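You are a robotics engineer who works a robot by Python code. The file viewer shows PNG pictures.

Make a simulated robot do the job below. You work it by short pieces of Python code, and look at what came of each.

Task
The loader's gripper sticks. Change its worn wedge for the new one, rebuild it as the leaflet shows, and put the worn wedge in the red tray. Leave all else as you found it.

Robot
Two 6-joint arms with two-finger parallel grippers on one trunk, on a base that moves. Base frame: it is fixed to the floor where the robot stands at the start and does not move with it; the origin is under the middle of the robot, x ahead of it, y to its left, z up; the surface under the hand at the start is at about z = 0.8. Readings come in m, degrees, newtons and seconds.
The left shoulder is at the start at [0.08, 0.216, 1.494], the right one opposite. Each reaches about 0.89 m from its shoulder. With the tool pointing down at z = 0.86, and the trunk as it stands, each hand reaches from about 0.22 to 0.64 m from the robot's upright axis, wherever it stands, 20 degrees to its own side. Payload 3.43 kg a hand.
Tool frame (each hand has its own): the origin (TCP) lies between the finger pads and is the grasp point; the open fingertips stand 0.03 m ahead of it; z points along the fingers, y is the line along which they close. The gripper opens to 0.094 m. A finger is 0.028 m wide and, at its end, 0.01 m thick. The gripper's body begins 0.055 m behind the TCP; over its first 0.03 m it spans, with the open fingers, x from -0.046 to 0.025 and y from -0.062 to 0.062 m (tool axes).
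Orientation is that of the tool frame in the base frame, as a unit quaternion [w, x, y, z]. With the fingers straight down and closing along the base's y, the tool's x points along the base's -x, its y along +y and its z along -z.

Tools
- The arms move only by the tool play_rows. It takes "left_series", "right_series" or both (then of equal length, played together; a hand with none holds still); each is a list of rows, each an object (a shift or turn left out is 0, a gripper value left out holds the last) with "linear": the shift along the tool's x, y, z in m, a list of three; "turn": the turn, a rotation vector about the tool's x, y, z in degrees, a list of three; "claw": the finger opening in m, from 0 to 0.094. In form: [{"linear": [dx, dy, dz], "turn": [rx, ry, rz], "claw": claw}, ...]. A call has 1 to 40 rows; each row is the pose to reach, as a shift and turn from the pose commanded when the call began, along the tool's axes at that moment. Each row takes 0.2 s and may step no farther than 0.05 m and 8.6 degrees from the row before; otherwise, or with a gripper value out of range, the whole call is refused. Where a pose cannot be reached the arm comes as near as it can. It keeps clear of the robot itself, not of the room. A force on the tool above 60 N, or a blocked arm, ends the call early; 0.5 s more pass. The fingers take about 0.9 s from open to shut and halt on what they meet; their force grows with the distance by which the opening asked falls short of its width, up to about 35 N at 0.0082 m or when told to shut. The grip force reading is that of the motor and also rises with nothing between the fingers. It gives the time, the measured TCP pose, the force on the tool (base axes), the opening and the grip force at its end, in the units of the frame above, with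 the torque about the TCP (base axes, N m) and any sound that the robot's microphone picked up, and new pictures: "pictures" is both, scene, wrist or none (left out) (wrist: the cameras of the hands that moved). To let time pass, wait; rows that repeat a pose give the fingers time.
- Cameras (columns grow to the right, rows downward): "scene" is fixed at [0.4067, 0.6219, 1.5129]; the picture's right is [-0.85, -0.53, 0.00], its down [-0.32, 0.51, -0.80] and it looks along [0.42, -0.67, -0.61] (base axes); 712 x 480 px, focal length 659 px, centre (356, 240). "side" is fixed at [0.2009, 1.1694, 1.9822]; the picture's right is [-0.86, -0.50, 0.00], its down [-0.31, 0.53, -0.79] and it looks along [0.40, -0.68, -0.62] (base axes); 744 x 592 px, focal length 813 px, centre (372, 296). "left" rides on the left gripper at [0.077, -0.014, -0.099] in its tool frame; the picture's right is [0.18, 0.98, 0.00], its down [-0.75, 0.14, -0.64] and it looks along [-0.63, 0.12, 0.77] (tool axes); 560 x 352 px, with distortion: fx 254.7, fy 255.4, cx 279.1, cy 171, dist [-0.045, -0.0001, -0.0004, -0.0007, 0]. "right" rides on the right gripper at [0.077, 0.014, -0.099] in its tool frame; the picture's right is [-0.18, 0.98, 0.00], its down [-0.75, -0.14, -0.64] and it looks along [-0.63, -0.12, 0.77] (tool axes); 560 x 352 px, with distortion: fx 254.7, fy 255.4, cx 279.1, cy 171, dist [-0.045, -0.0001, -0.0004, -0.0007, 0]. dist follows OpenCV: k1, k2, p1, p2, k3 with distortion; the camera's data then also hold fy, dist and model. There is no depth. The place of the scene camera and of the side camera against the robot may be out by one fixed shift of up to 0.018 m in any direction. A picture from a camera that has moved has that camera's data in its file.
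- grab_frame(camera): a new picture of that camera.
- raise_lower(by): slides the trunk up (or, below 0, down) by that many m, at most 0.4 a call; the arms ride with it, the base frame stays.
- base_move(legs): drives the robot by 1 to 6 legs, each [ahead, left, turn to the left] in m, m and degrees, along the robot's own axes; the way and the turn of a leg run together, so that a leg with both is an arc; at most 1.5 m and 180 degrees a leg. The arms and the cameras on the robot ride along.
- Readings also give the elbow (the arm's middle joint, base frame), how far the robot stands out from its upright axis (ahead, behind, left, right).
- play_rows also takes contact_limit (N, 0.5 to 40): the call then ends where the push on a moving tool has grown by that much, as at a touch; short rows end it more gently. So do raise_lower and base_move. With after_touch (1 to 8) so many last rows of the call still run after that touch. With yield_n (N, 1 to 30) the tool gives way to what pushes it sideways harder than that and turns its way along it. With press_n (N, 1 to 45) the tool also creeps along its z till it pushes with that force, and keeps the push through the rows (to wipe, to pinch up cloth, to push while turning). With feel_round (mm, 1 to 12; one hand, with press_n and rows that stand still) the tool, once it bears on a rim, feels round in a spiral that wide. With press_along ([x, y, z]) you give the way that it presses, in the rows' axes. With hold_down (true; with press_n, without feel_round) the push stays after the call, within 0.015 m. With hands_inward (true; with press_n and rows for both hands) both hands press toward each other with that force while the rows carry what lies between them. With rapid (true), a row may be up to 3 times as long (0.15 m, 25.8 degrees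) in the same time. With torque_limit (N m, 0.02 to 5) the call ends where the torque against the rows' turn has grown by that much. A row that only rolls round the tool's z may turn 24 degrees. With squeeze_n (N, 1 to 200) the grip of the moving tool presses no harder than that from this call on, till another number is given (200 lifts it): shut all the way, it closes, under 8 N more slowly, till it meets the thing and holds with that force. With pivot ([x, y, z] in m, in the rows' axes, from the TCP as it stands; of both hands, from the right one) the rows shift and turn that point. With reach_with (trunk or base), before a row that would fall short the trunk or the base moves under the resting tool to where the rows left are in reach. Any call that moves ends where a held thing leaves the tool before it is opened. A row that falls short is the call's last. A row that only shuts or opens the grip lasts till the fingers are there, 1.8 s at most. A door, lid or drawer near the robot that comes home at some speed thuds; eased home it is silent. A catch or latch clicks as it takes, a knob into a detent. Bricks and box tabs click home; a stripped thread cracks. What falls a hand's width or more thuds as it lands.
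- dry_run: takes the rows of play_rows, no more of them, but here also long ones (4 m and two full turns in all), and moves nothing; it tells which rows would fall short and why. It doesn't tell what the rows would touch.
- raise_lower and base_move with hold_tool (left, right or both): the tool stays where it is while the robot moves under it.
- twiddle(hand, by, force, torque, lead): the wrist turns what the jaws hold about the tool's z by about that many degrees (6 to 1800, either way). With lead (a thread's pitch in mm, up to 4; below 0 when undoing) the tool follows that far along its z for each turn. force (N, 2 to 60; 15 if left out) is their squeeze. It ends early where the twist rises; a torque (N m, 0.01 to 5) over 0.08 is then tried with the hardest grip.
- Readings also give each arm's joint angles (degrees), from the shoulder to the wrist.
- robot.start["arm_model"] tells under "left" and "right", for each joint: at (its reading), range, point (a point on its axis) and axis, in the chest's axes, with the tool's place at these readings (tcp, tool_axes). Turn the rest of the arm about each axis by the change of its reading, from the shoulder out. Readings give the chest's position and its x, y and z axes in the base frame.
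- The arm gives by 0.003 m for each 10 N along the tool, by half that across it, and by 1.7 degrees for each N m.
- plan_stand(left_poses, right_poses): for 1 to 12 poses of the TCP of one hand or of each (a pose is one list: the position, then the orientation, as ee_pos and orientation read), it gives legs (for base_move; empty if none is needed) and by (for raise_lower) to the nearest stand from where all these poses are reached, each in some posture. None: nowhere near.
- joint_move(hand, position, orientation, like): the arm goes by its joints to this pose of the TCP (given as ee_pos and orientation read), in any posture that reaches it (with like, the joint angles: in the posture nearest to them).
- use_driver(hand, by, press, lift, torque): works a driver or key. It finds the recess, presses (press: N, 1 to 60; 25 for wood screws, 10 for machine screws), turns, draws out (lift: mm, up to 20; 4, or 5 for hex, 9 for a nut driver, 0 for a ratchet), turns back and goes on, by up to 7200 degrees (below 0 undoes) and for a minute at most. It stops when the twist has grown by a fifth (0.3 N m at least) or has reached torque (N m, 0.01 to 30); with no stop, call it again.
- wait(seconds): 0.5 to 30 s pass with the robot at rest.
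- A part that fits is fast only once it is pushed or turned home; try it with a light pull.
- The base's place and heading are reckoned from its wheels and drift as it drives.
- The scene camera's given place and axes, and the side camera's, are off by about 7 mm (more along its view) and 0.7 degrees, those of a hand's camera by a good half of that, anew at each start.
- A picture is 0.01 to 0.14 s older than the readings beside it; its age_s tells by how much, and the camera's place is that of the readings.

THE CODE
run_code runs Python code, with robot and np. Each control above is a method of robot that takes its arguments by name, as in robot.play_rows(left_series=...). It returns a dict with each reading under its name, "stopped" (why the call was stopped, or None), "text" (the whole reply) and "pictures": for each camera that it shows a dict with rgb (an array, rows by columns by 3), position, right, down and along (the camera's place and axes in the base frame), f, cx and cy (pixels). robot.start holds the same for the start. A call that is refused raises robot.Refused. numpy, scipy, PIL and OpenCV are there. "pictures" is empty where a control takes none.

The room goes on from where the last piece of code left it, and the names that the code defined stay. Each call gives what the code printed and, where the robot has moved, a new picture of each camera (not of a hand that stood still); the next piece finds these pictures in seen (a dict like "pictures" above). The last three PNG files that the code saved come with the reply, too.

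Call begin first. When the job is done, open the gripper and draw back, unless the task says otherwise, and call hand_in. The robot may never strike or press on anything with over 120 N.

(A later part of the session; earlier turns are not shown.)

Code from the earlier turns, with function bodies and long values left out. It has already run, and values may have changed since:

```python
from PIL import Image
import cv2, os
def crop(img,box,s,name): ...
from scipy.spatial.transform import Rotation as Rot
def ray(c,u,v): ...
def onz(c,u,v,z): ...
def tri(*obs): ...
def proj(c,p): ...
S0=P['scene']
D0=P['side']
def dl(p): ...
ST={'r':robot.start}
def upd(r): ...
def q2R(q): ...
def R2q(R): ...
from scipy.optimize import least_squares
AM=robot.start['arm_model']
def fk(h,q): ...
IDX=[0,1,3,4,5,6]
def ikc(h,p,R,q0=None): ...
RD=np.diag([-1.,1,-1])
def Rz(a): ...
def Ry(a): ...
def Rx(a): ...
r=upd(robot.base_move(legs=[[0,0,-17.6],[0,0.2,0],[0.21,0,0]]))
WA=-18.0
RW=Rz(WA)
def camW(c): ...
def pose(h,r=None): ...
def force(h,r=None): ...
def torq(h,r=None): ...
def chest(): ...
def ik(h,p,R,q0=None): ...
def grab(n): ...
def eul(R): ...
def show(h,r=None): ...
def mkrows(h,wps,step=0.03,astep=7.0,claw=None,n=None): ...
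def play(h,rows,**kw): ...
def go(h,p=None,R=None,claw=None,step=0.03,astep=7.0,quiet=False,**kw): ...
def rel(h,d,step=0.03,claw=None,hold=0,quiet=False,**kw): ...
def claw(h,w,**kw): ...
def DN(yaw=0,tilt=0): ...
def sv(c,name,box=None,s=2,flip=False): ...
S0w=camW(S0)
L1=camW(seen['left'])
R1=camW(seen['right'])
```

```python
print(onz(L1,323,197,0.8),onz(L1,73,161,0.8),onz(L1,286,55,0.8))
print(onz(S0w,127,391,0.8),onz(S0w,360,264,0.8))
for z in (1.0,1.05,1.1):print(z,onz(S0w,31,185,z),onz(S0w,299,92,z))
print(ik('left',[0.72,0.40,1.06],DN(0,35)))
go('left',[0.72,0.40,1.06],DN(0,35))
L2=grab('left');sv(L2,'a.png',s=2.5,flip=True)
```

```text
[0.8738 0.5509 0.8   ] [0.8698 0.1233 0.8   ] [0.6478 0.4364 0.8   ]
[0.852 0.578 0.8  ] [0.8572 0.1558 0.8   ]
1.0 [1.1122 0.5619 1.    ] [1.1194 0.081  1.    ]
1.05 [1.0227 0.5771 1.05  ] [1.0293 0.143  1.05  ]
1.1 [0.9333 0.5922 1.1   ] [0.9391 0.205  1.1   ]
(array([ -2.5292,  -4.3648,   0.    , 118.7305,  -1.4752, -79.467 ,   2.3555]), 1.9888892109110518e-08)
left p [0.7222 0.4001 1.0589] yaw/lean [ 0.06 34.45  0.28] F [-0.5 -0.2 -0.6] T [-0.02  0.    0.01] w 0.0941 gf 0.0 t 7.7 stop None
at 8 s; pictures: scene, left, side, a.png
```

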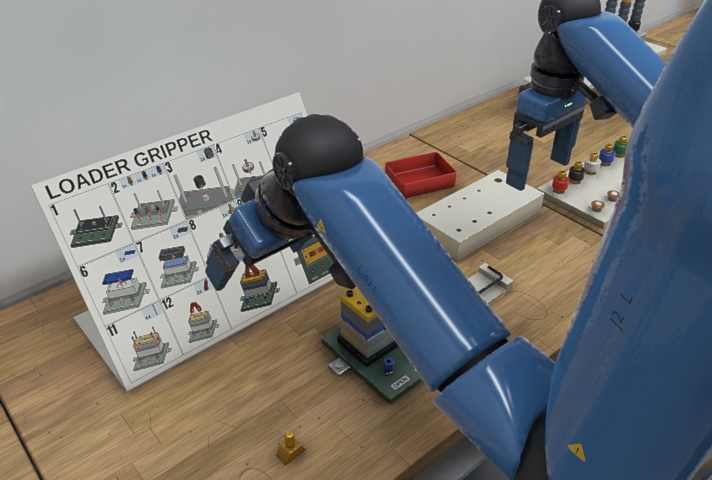

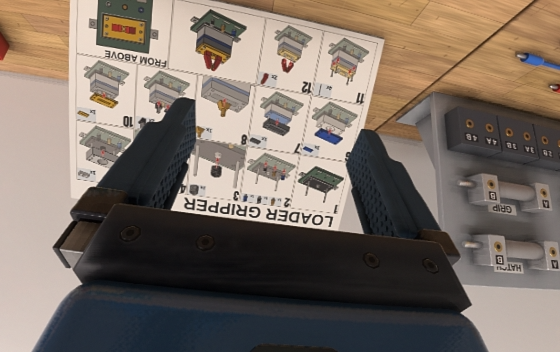

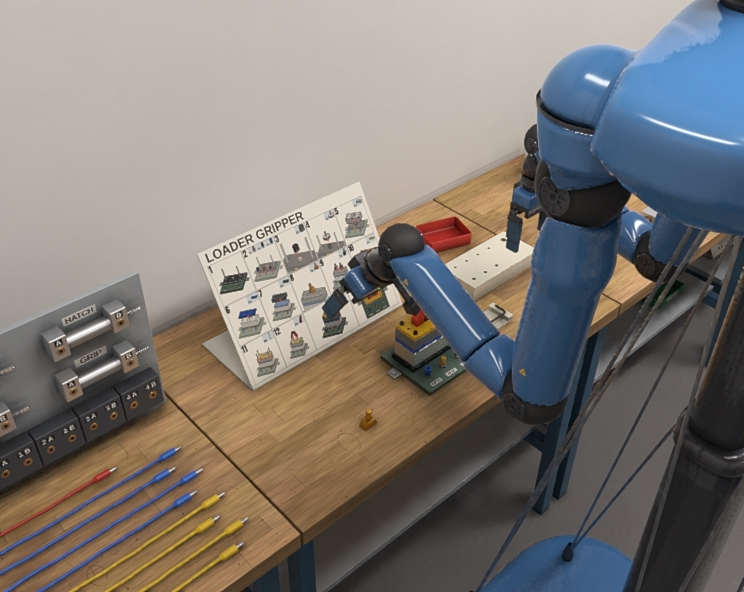

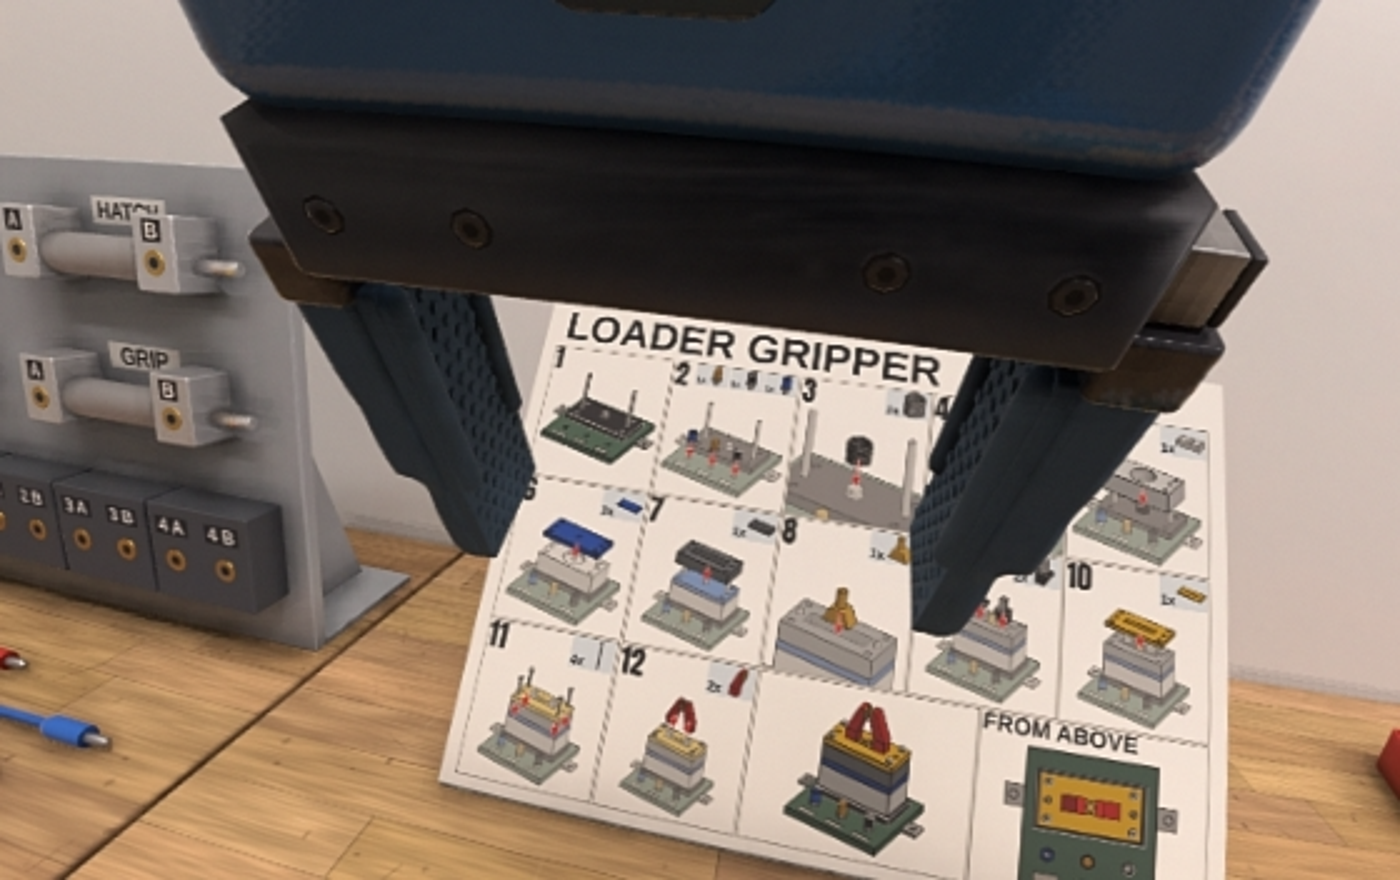

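```python
go('left',[0.72,0.33,1.06],DN(0,8))
L3=grab('left');sv(L3,'a.png',s=2.5)
go('left',[0.74,0.225,1.06],DN(0,0))
L4=grab('left');sv(L4,'b.png',s=2.5)
```

```text
left p [0.7185 0.3302 1.0595] yaw/lean [-0.23  8.26 -0.1 ] F [ 0.  -0.4 -0.2] T [ 0.01  0.01 -0.03] w 0.0941 gf 0.2 t 9.0 stop None 
left p [0.7393 0.2258 1.0615] yaw/lean [-0.06  0.11  0.02] F [0.2 0.3 0.6] T [-0.01 -0.    0.01] w 0.0941 gf 0.0 t 10.4 stop None
at 10 s; pictures: scene, left, side, a.png, b.png
```

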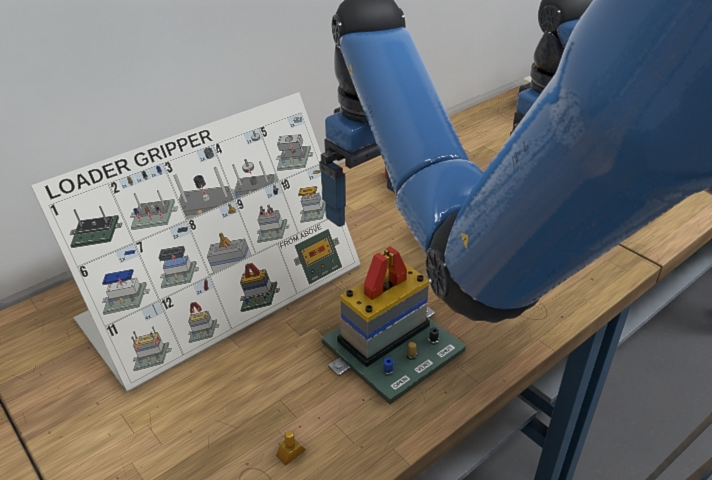

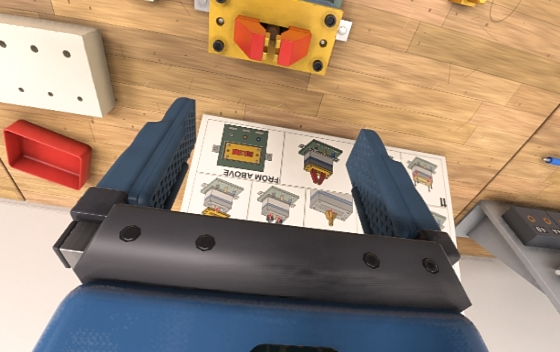

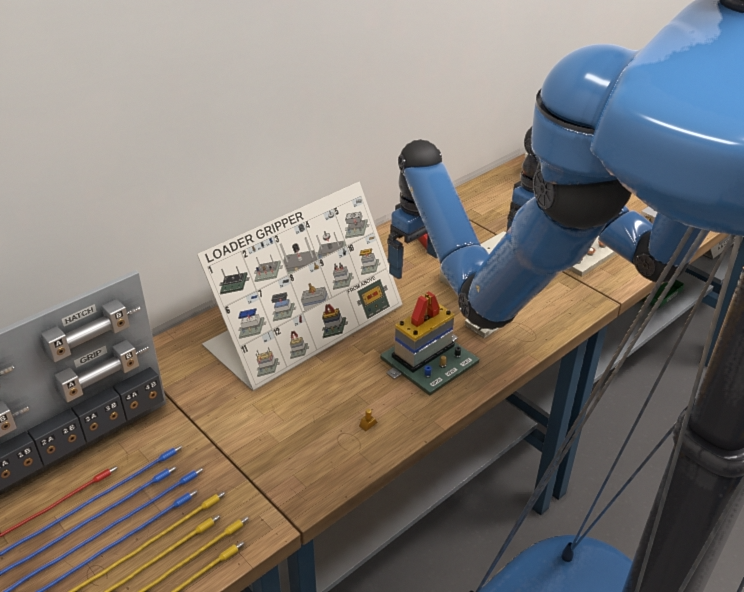

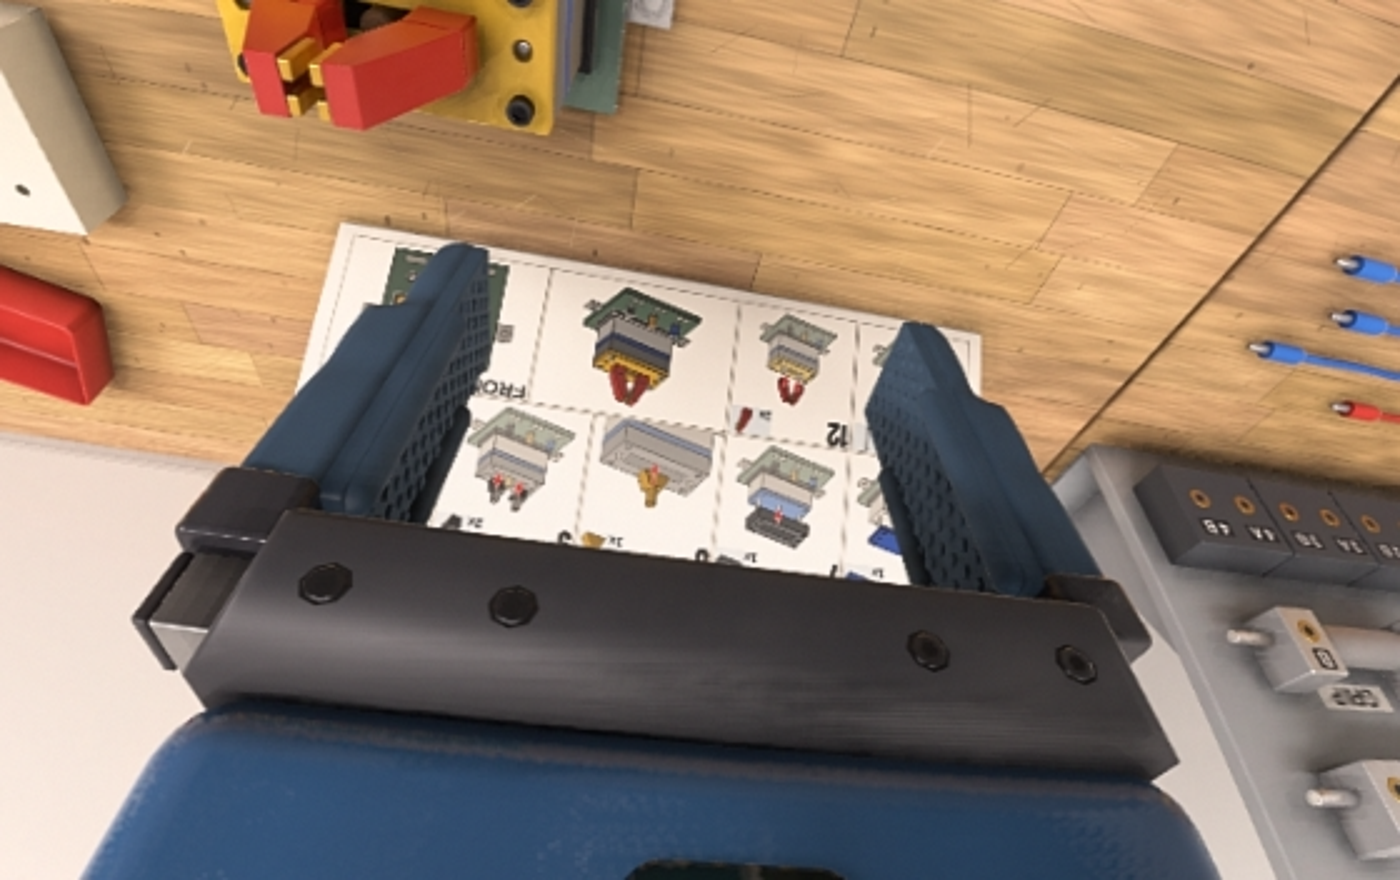

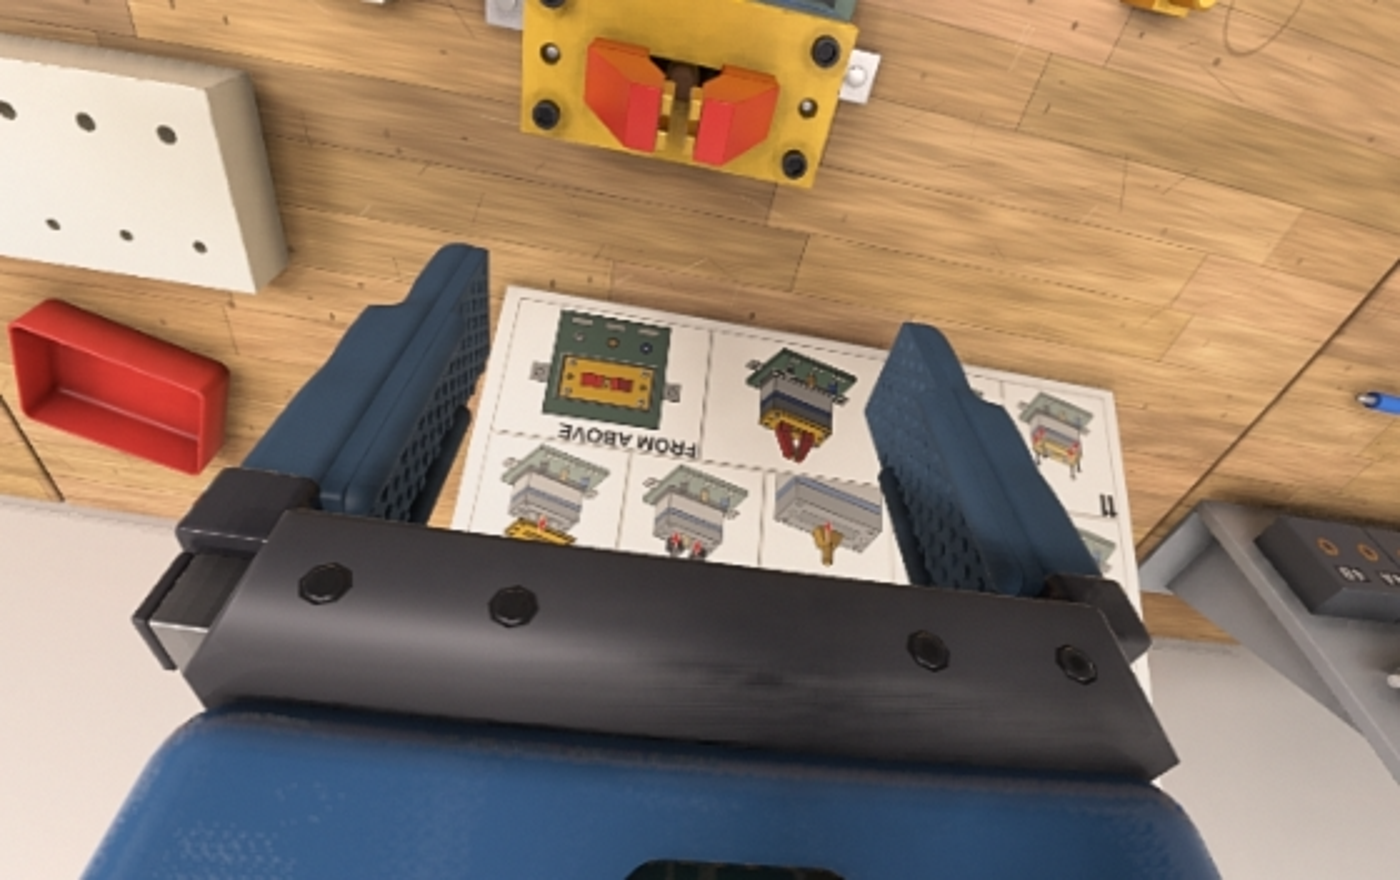

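```python
def u(c,x,y,s=2.5,box=(0,0)): return (c,(x+0.5)/s-0.5+box[0],(y+0.5)/s-0.5+box[1])
print('screw BL',tri(u(L3,519,112),u(L4,793,165),(L1,106,141)))
print('screw FL',tri(u(L4,825,51),(L1,96,105)))
print('finger tip corner',tri(u(L3,363,129),u(L4,723,166),(L1,24,161)))
print('finger tip corner R',tri(u(L3,260,114),u(L4,623,147)))
print('cover BL corner',tri(u(L3,548,134),u(L4,810,186),(L1,113,150)))
print('leaf br',tri(u(L3,340,224),u(L4,505,286),(L1,73,161)))
print('leaf bl',tri(u(L3,980,336),u(L4,1114,391),(L1,323,197)))
print('wedge pic',tri(u(L3,652,505),u(L4,829,562),u(L2,1399-842,879-591)))
print('bolt L',tri(u(L4,855,76),(L1,174,88)))
```

```text
screw BL (array([0.7343, 0.2622, 0.906 ]), [0.0004, 0.0002, 0.0002])
screw FL (array([0.6937, 0.2627, 0.9061]), [0.0002, 0.0002])
finger tip corner (array([0.7208, 0.2296, 0.9656]), [0.0005, 0.0008, 0.0011])
finger tip corner R (array([0.7221, 0.1997, 0.9641]), [0.0, 0.0])
cover BL corner (array([0.7396, 0.2715, 0.9105]), [0.0021, 0.0013, 0.0013])
leaf br (array([0.8655, 0.1278, 0.805 ]), [0.0005, 0.0001, 0.0004])
leaf bl (array([0.8678, 0.548 , 0.8072]), [0.001, 0.0005, 0.0007])
wedge pic (array([0.9373, 0.339 , 0.9309]), [0.0006, 0.0001, 0.0005])
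bolt L (array([0.7136, 0.3016, 0.8034]), [0.001, 0.001])
at 10 s; pictures: none, as the robot has not moved
```

```python
go('left',[0.82,0.30,1.05],DN(0,20))
go('left',[0.89,0.255,0.975],DN(0,20))
def rect(c,Y0,Y1,s0,s1,ppm=5000):
    Y,S=np.meshgrid(np.linspace(Y0,Y1,int(abs(Y1-Y0)*ppm)),np.linspace(s0,s1,int(abs(s1-s0)*ppm)))
    Pp=np.stack([0.866+S*0.492,Y,0.805+S*0.87],-1).reshape(-1,3)
    uv=proj(c,Pp).reshape(*Y.shape,2).astype(np.float32)
    return cv2.remap(c['rgb'],uv[...,0],uv[...,1],cv2.INTER_CUBIC)
L5=grab('left');Image.fromarray(rect(L5,0.39,0.12,0.2,0.0)).save('a.png')
go('left',[0.89,0.36,0.975],DN(0,20))
L6=grab('left');Image.fromarray(rect(L6,0.49,0.22,0.2,0.0)).save('b.png')
go('left',[0.86,0.47,0.93],DN(0,20))
L7=grab('left');Image.fromarray(rect(L7,0.56,0.34,0.18,0.0)).save('c.png')
```

```text
left p [0.8206 0.2998 1.0487] yaw/lean [ 0.01 19.81  0.11] F [ 0.7  0.1 -0.1] T [-0.    0.04  0.01] w 0.0941 gf 0.0 t 12.1 stop None 
left p [0.89   0.2543 0.976 ] yaw/lean [ 0.13 19.96 -0.08] F [0.7 0.4 0.7] T [-0.01 -0.01  0.01] w 0.0941 gf 0.0 t 13.5 stop None 
left p [0.8911 0.3592 0.974 ] yaw/lean [ 0.13 20.2  -0.16] F [ 0.2 -0.4  0.4] T [-0.01 -0.01  0.01] w 0.0941 gf 0.2 t 14.9 stop None 
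left p [0.86   0.4719 0.9308] yaw/lean [ 0.01 19.97  0.47] F [0.2 0.4 1. ] T [-0.03 -0.02 -0.01] w 0.0941 gf 0.0 t 17.2 stop None
at 17 s; pictures: scene, left, side, a.png, b.png, c.png
```

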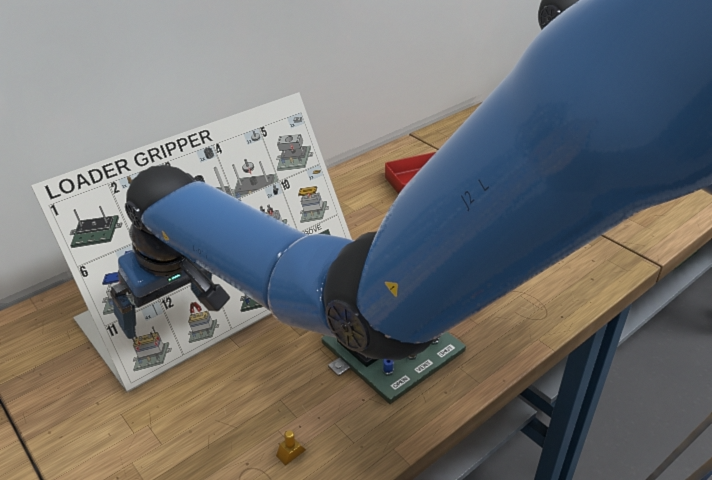

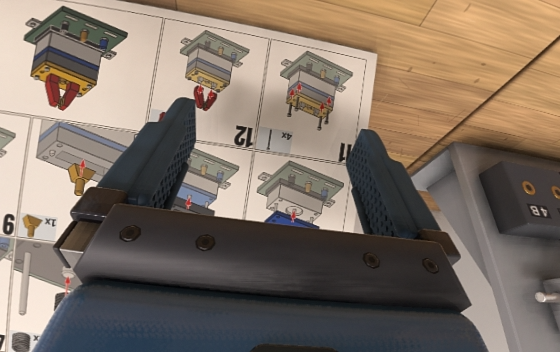

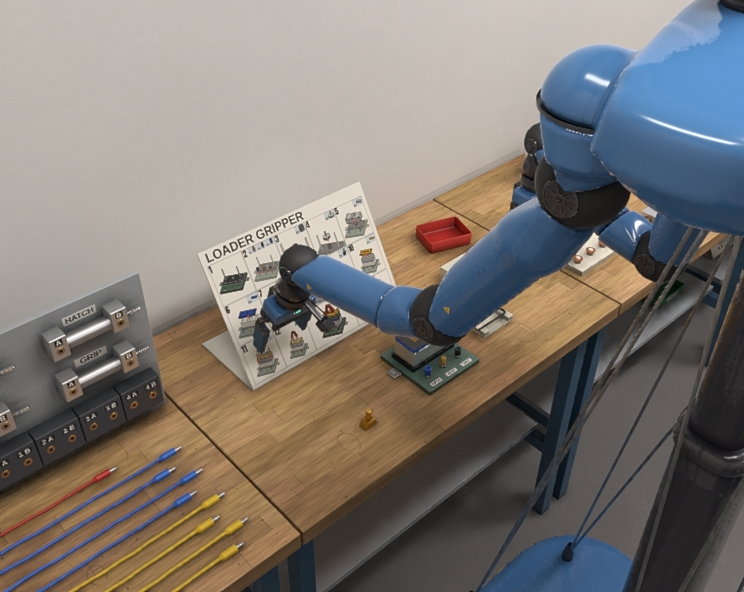

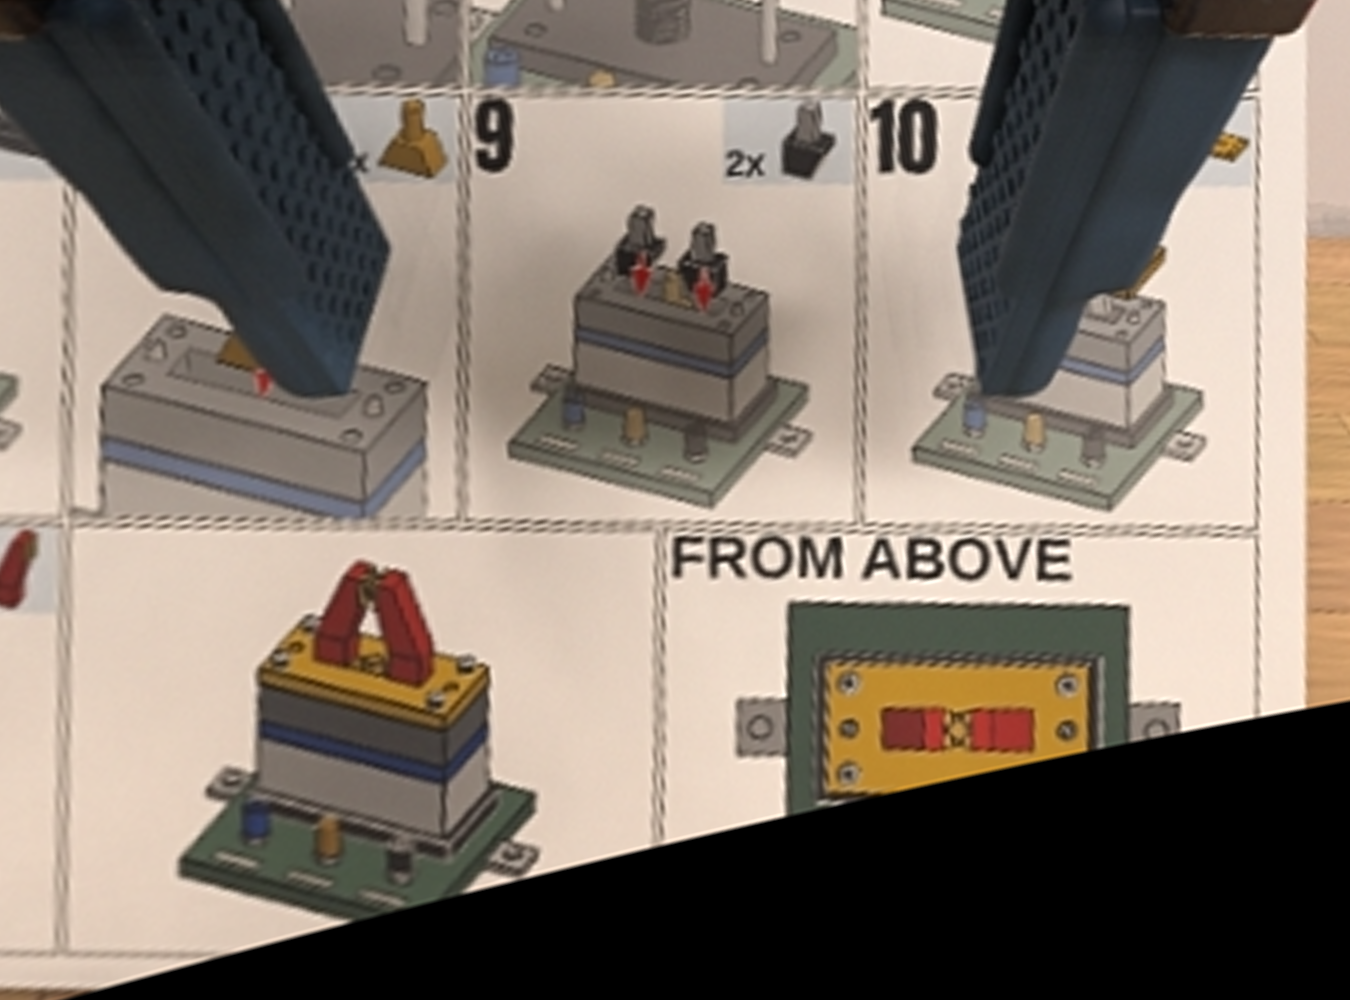

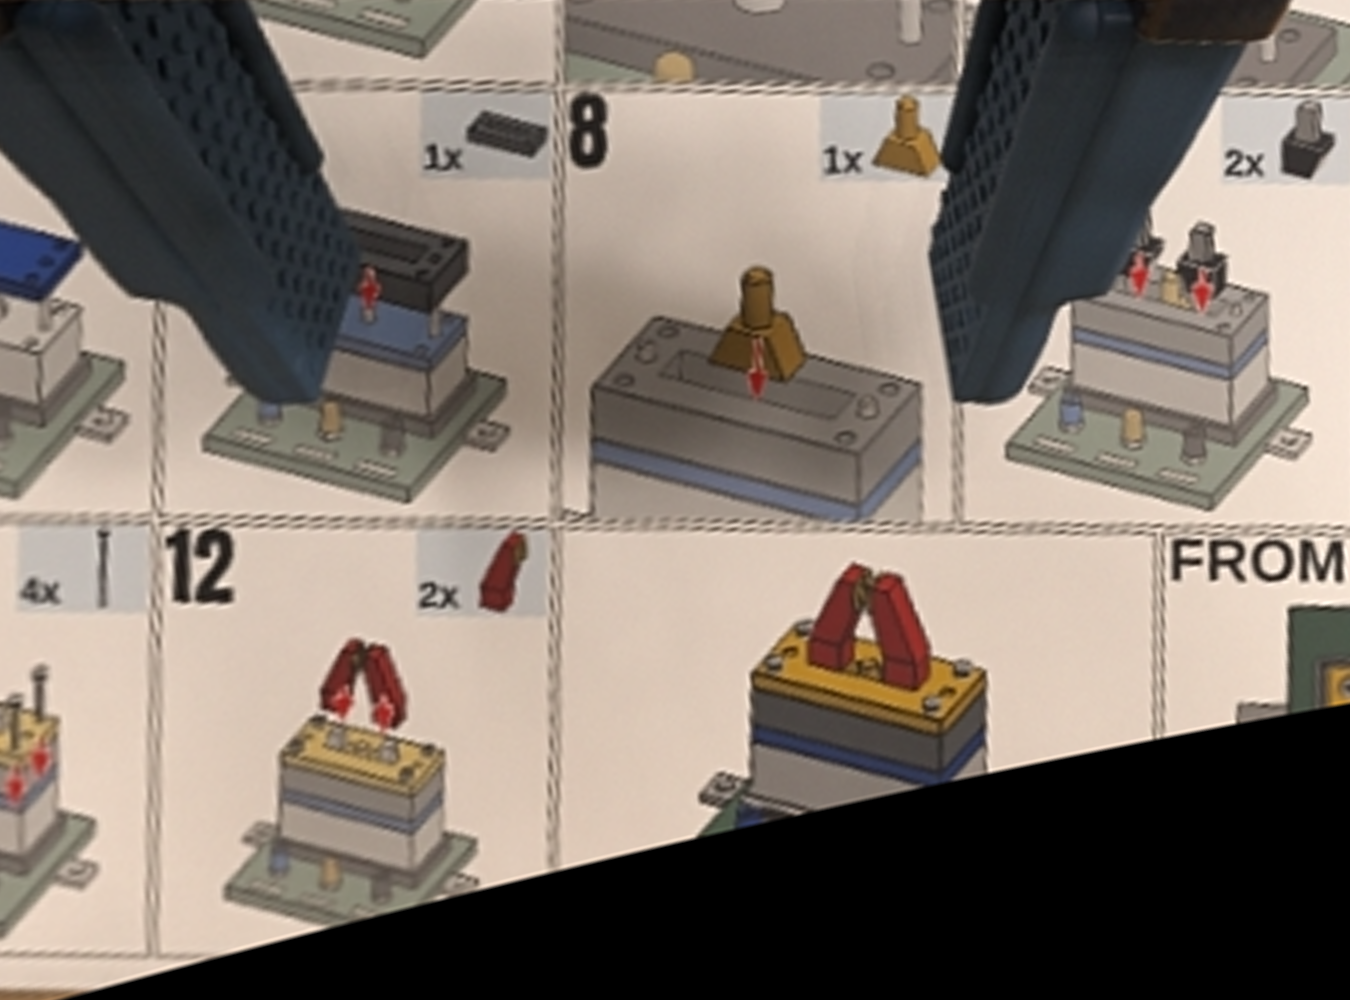

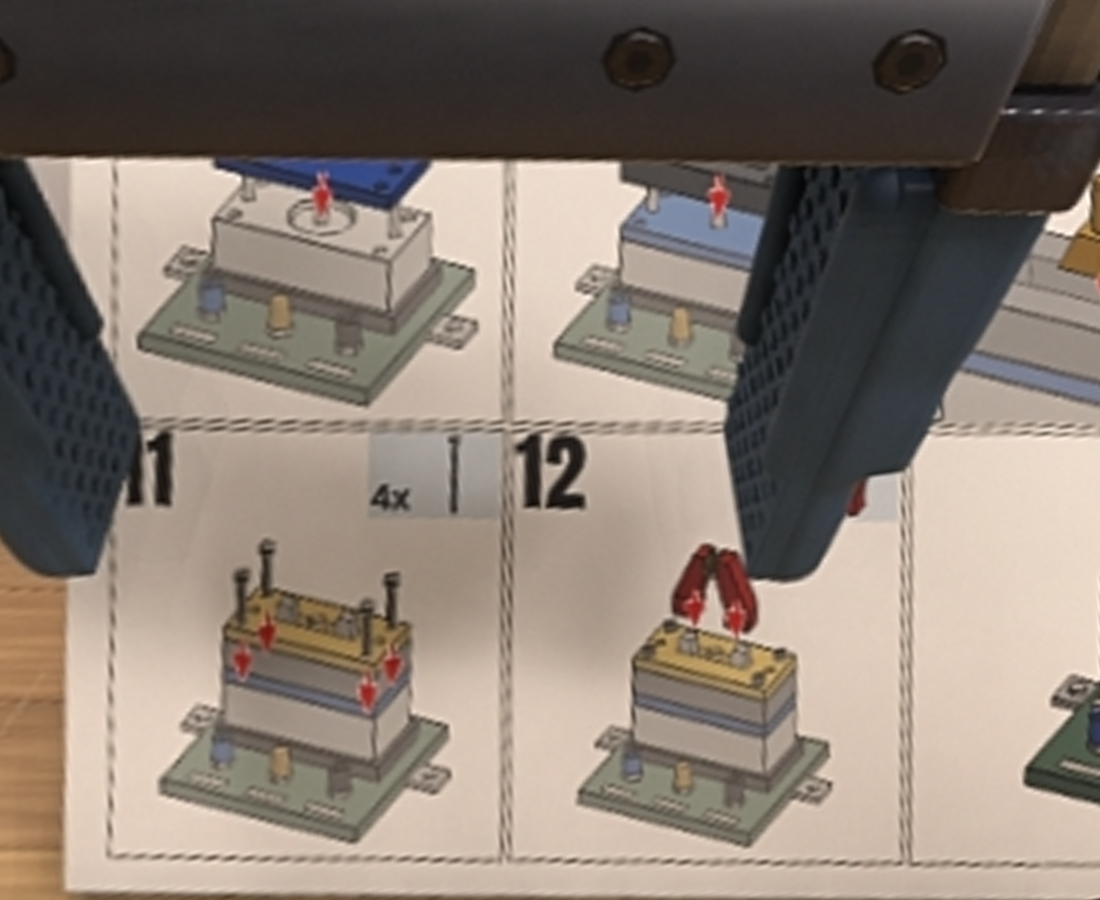

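```python
import pickle
def shot(h):
    robot_r=upd(robot.wait(seconds=0.5))
    c=grab(h); c['tp'],c['tR']=pose(h); c['h']=h; c['q']=ST['r'][h+'_joint angles']; return c
go('left',[0.80,0.46,1.0],DN(0,15),quiet=True)
CL=[]
views=[([0.66,0.42,1.0],0,0),([0.66,0.33,1.02],-25,0),([0.67,0.30,1.04],-60,0),([0.68,0.26,1.05],-90,0),([0.68,0.22,1.04],-30,-5),([0.67,0.22,1.03],0,0),([0.68,0.19,1.05],35,0),([0.69,0.18,1.05],70,0),([0.66,0.22,1.05],15,15),([0.60,0.24,1.0],0,10),([0.60,0.33,0.95],-30,10)]
for p,y,t in views:
    q,e=ik('left',p,DN(y,t)); print(p,y,t,round(e,4),q.round(0))
```

```text
[0.66, 0.42, 1.0] 0 0 0.0 [   1.    3.    0.  106.   -0. -109.   -1.]
[0.66, 0.33, 1.02] -25 0 0.0 [ -13.    6.    0.  107.   -0. -113.  -12.]
[0.67, 0.3, 1.04] -60 0 0.0012 [ -17.    9.    0.  106.   -0. -115.  -43.]
[0.68, 0.26, 1.05] -90 0 0.0031 [ -22.   13.    0.  103.   -0. -115.  -68.]
[0.68, 0.22, 1.04] -30 -5 0.0069 [ -27.   17.    0.   94.   -0. -115.   -4.]
[0.67, 0.22, 1.03] 0 0 0.0 [ -27.   13.    0.   99.   -0. -112.   27.]
[0.68, 0.19, 1.05] 35 0 0.0 [ -30.   18.    0.   96.   -0. -114.   65.]
[0.69, 0.18, 1.05] 70 0 0.0 [ -30.   20.    0.   93.   -0. -113.  100.]
[0.66, 0.22, 1.05] 15 15 0.0 [ -33.    7.    0.  110.  -12. -106.   44.]
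[0.6, 0.24, 1.0] 0 10 0.0 [ -32.   -4.    0.  113.   -5. -101.   31.]
[0.6, 0.33, 0.95] -30 10 0.0 [-13. -11.   0. 111.   3. -91. -16.]
at 19 s; pictures: scene, left, side
```

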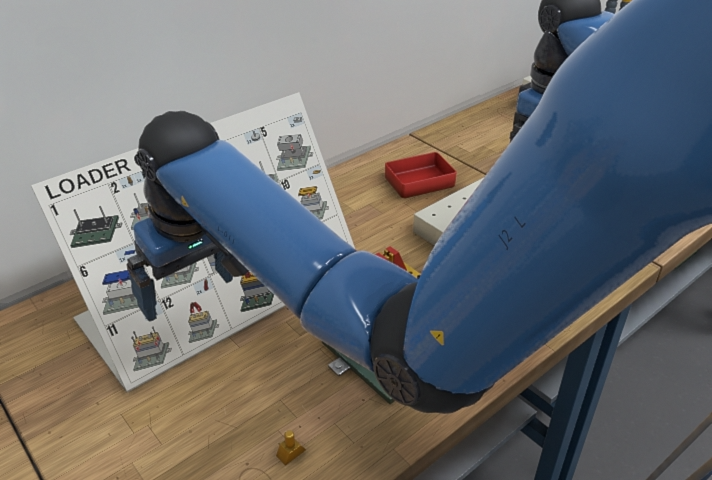

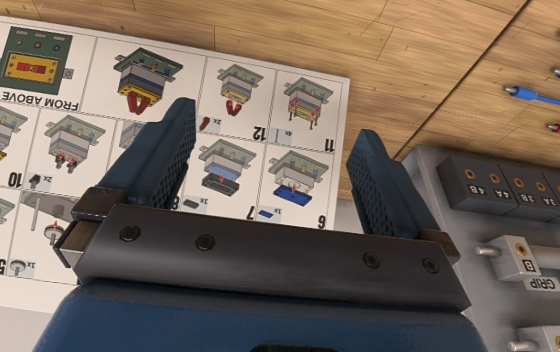

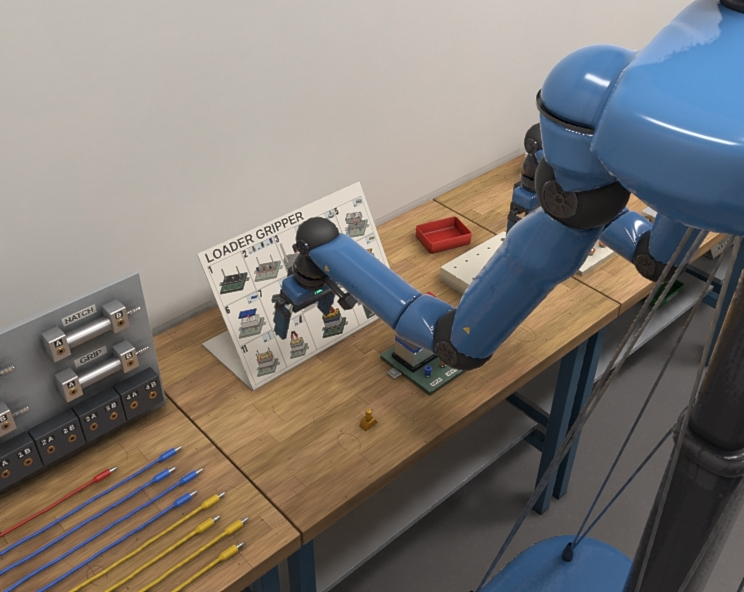

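```python
views=[([0.66,0.42,1.0],0,0),([0.66,0.35,1.02],-25,0),([0.68,0.31,1.03],-60,0),([0.71,0.27,1.035],-90,0),([0.68,0.25,1.03],-30,0),([0.68,0.22,1.03],0,0),([0.69,0.19,1.035],35,0),([0.70,0.18,1.04],70,0),([0.66,0.22,1.04],15,15),([0.60,0.24,1.0],0,10),([0.60,0.33,0.95],-30,10),([0.62,0.43,0.88],0,5),([0.65,0.46,0.89],-70,0),([0.65,0.43,0.90],60,0)]
for p,y,t in views:
    r=go('left',p,DN(y,t),quiet=True)
    if r['stopped']: break
    CL.append(shot('left'))
def mosaic(cs,name,cols=4,box=(0,0,560,260)):
    ims=[c['rgb'][box[1]:box[3],box[0]:box[2]] for c in cs]
    while len(ims)%cols: ims.append(ims[0]*0)
    Image.fromarray(np.vstack([np.hstack(ims[i:i+cols]) for i in range(0,len(ims),cols)])).save(name)
mosaic(CL,'a.png',3)
for c in CL[:6]:
    print(c['tR'].T@(c['position']-c['tp']),c['tR'].T@c['along'])
```

```text
[ 0.0765 -0.0142 -0.0992] [-0.6305  0.1193  0.7669]
[ 0.0771 -0.0146 -0.099 ] [-0.6312  0.1175  0.7667]
[ 0.0771 -0.0141 -0.1007] [-0.6298  0.1189  0.7677]
[ 0.0756 -0.0147 -0.099 ] [-0.6306  0.1203  0.7666]
[ 0.0782 -0.0147 -0.1001] [-0.6288  0.1189  0.7684]
[ 0.0781 -0.0139 -0.101 ] [-0.6313  0.1193  0.7663]
at 53 s; pictures: scene, left, side, a.png
```

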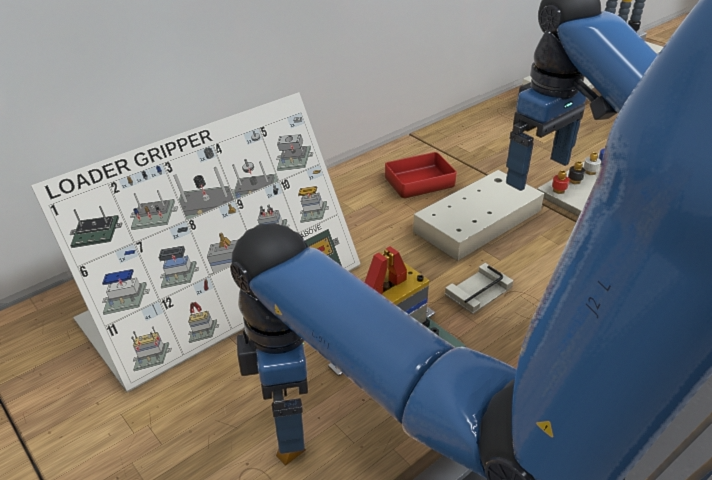

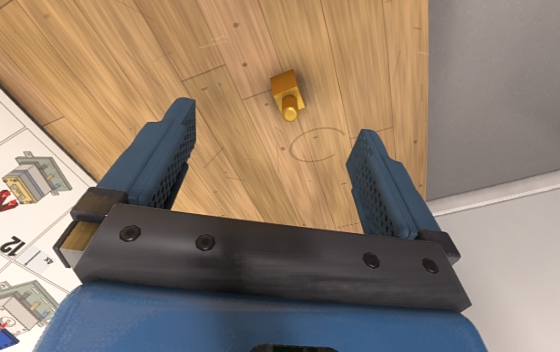

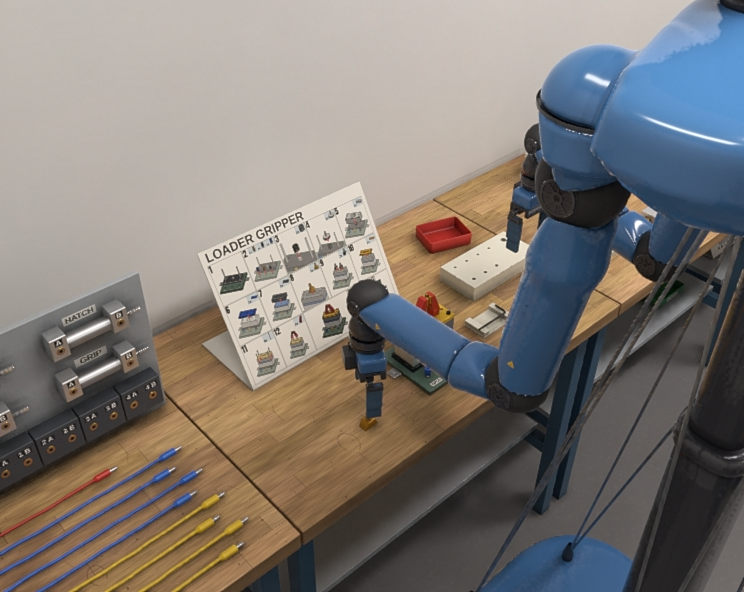

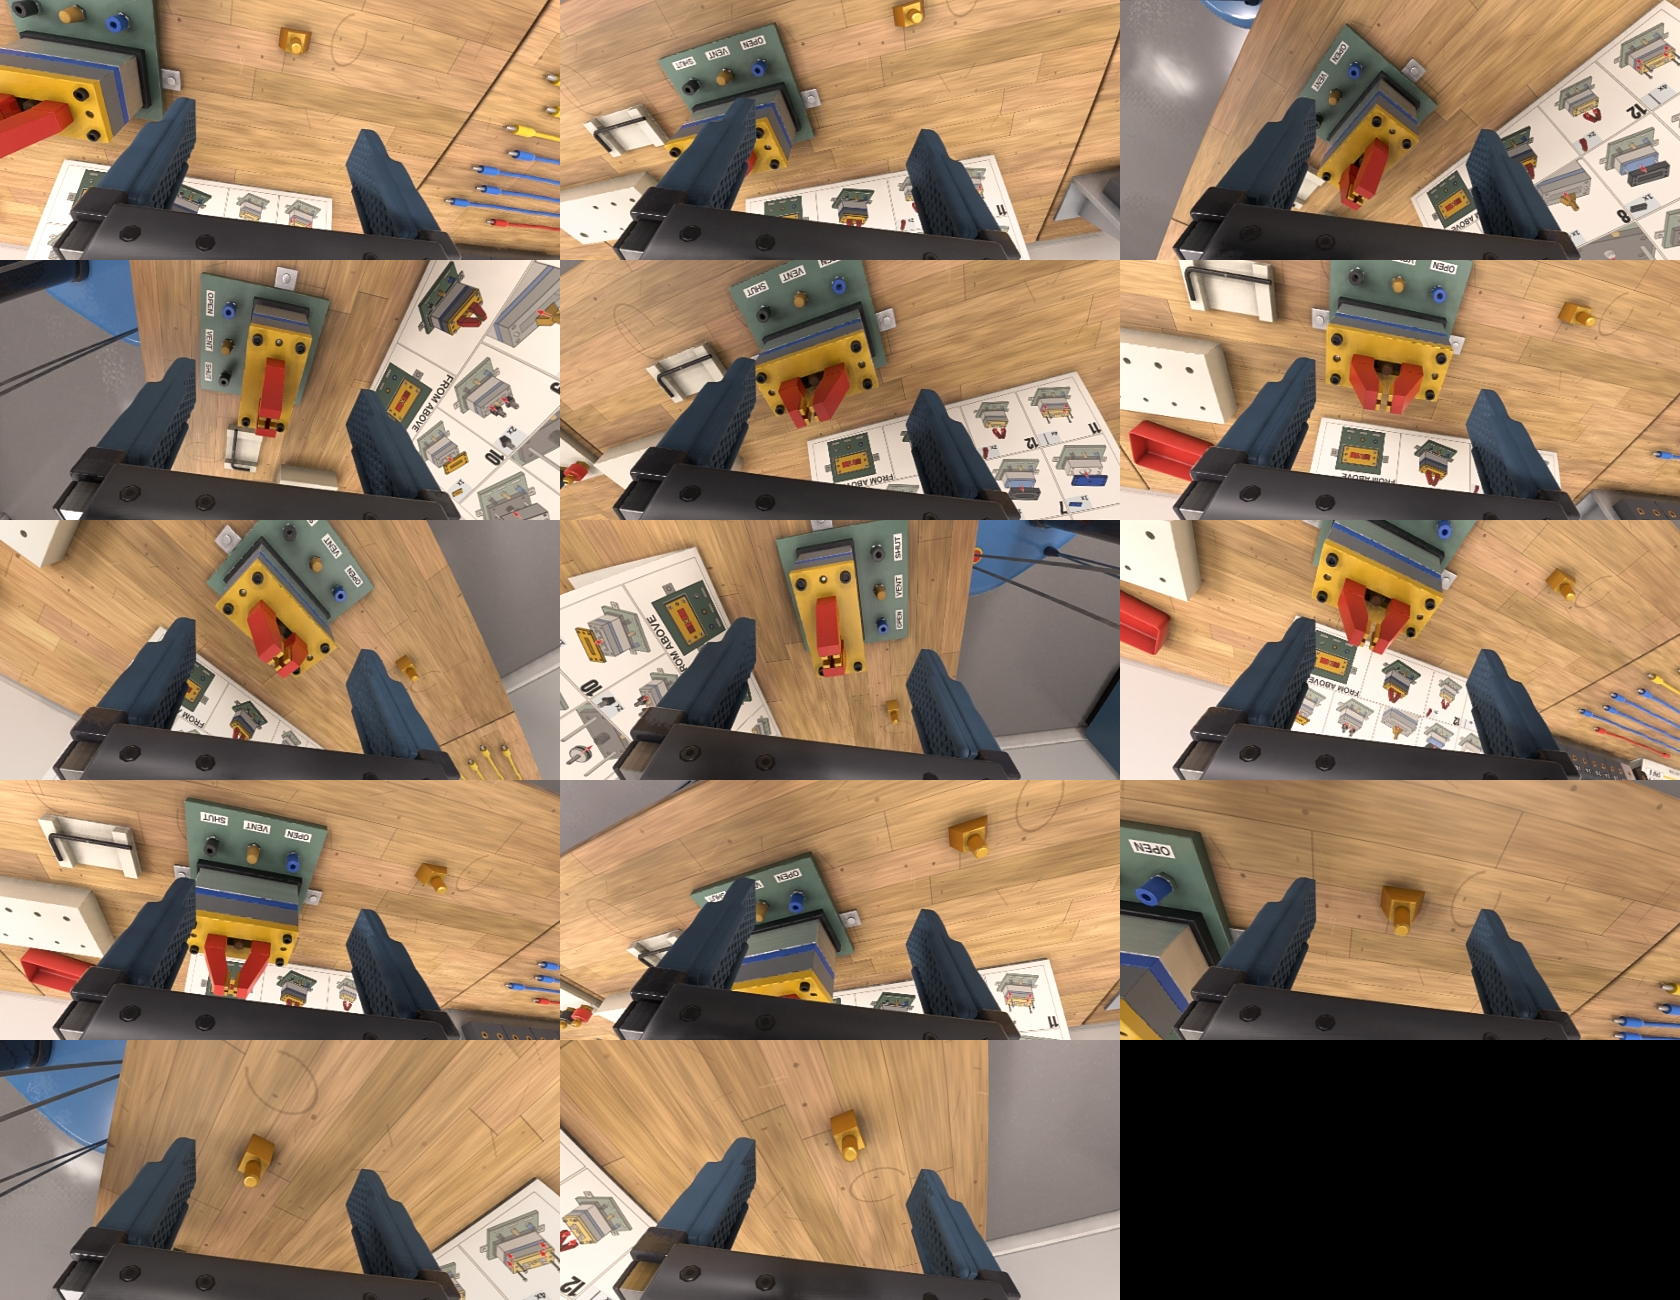

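```python
go('left',[0.62,0.50,0.98],DN(30,0),quiet=True)
go('left',[0.60,0.62,0.97],DN(30,0))
CR=[]
views=[([0.66,-0.04,1.0],0,0),([0.74,-0.06,0.98],0,0),([0.74,-0.03,0.98],45,0),([0.72,-0.02,0.97],-45,0),([0.64,0.04,0.92],0,0),([0.67,0.02,0.92],70,0),([0.66,0.03,0.93],-60,0),([0.66,0.08,1.02],25,0),([0.68,0.12,1.03],60,0),([0.71,0.16,1.035],90,0),([0.68,0.18,1.03],30,0),([0.68,0.21,1.03],0,0),([0.69,0.24,1.035],-35,0),([0.70,0.25,1.04],-70,0),([0.66,0.21,1.04],-15,15),([0.60,0.19,1.0],0,10)]
for p,y,t in views:
    q,e=ik('right',p,DN(y,t))
    if e>0.001: print('skip',p,e); continue
    r=go('right',p,DN(y,t),quiet=True)
    if r['stopped']: break
    CR.append(shot('right'))
mosaic(CR,'a.png',3)
pickle.dump((CL,CR),open('cal.pkl','wb'))
```

```text
left p [0.5993 0.62   0.9712] yaw/lean [30.06 -0.05  0.1 ] F [ 0.3 -0.2  0.3] T [-0.    0.01  0.01] w 0.0941 gf 0.0 t 55.8 stop None
at 95 s; pictures: scene, right, left, side, a.png
```

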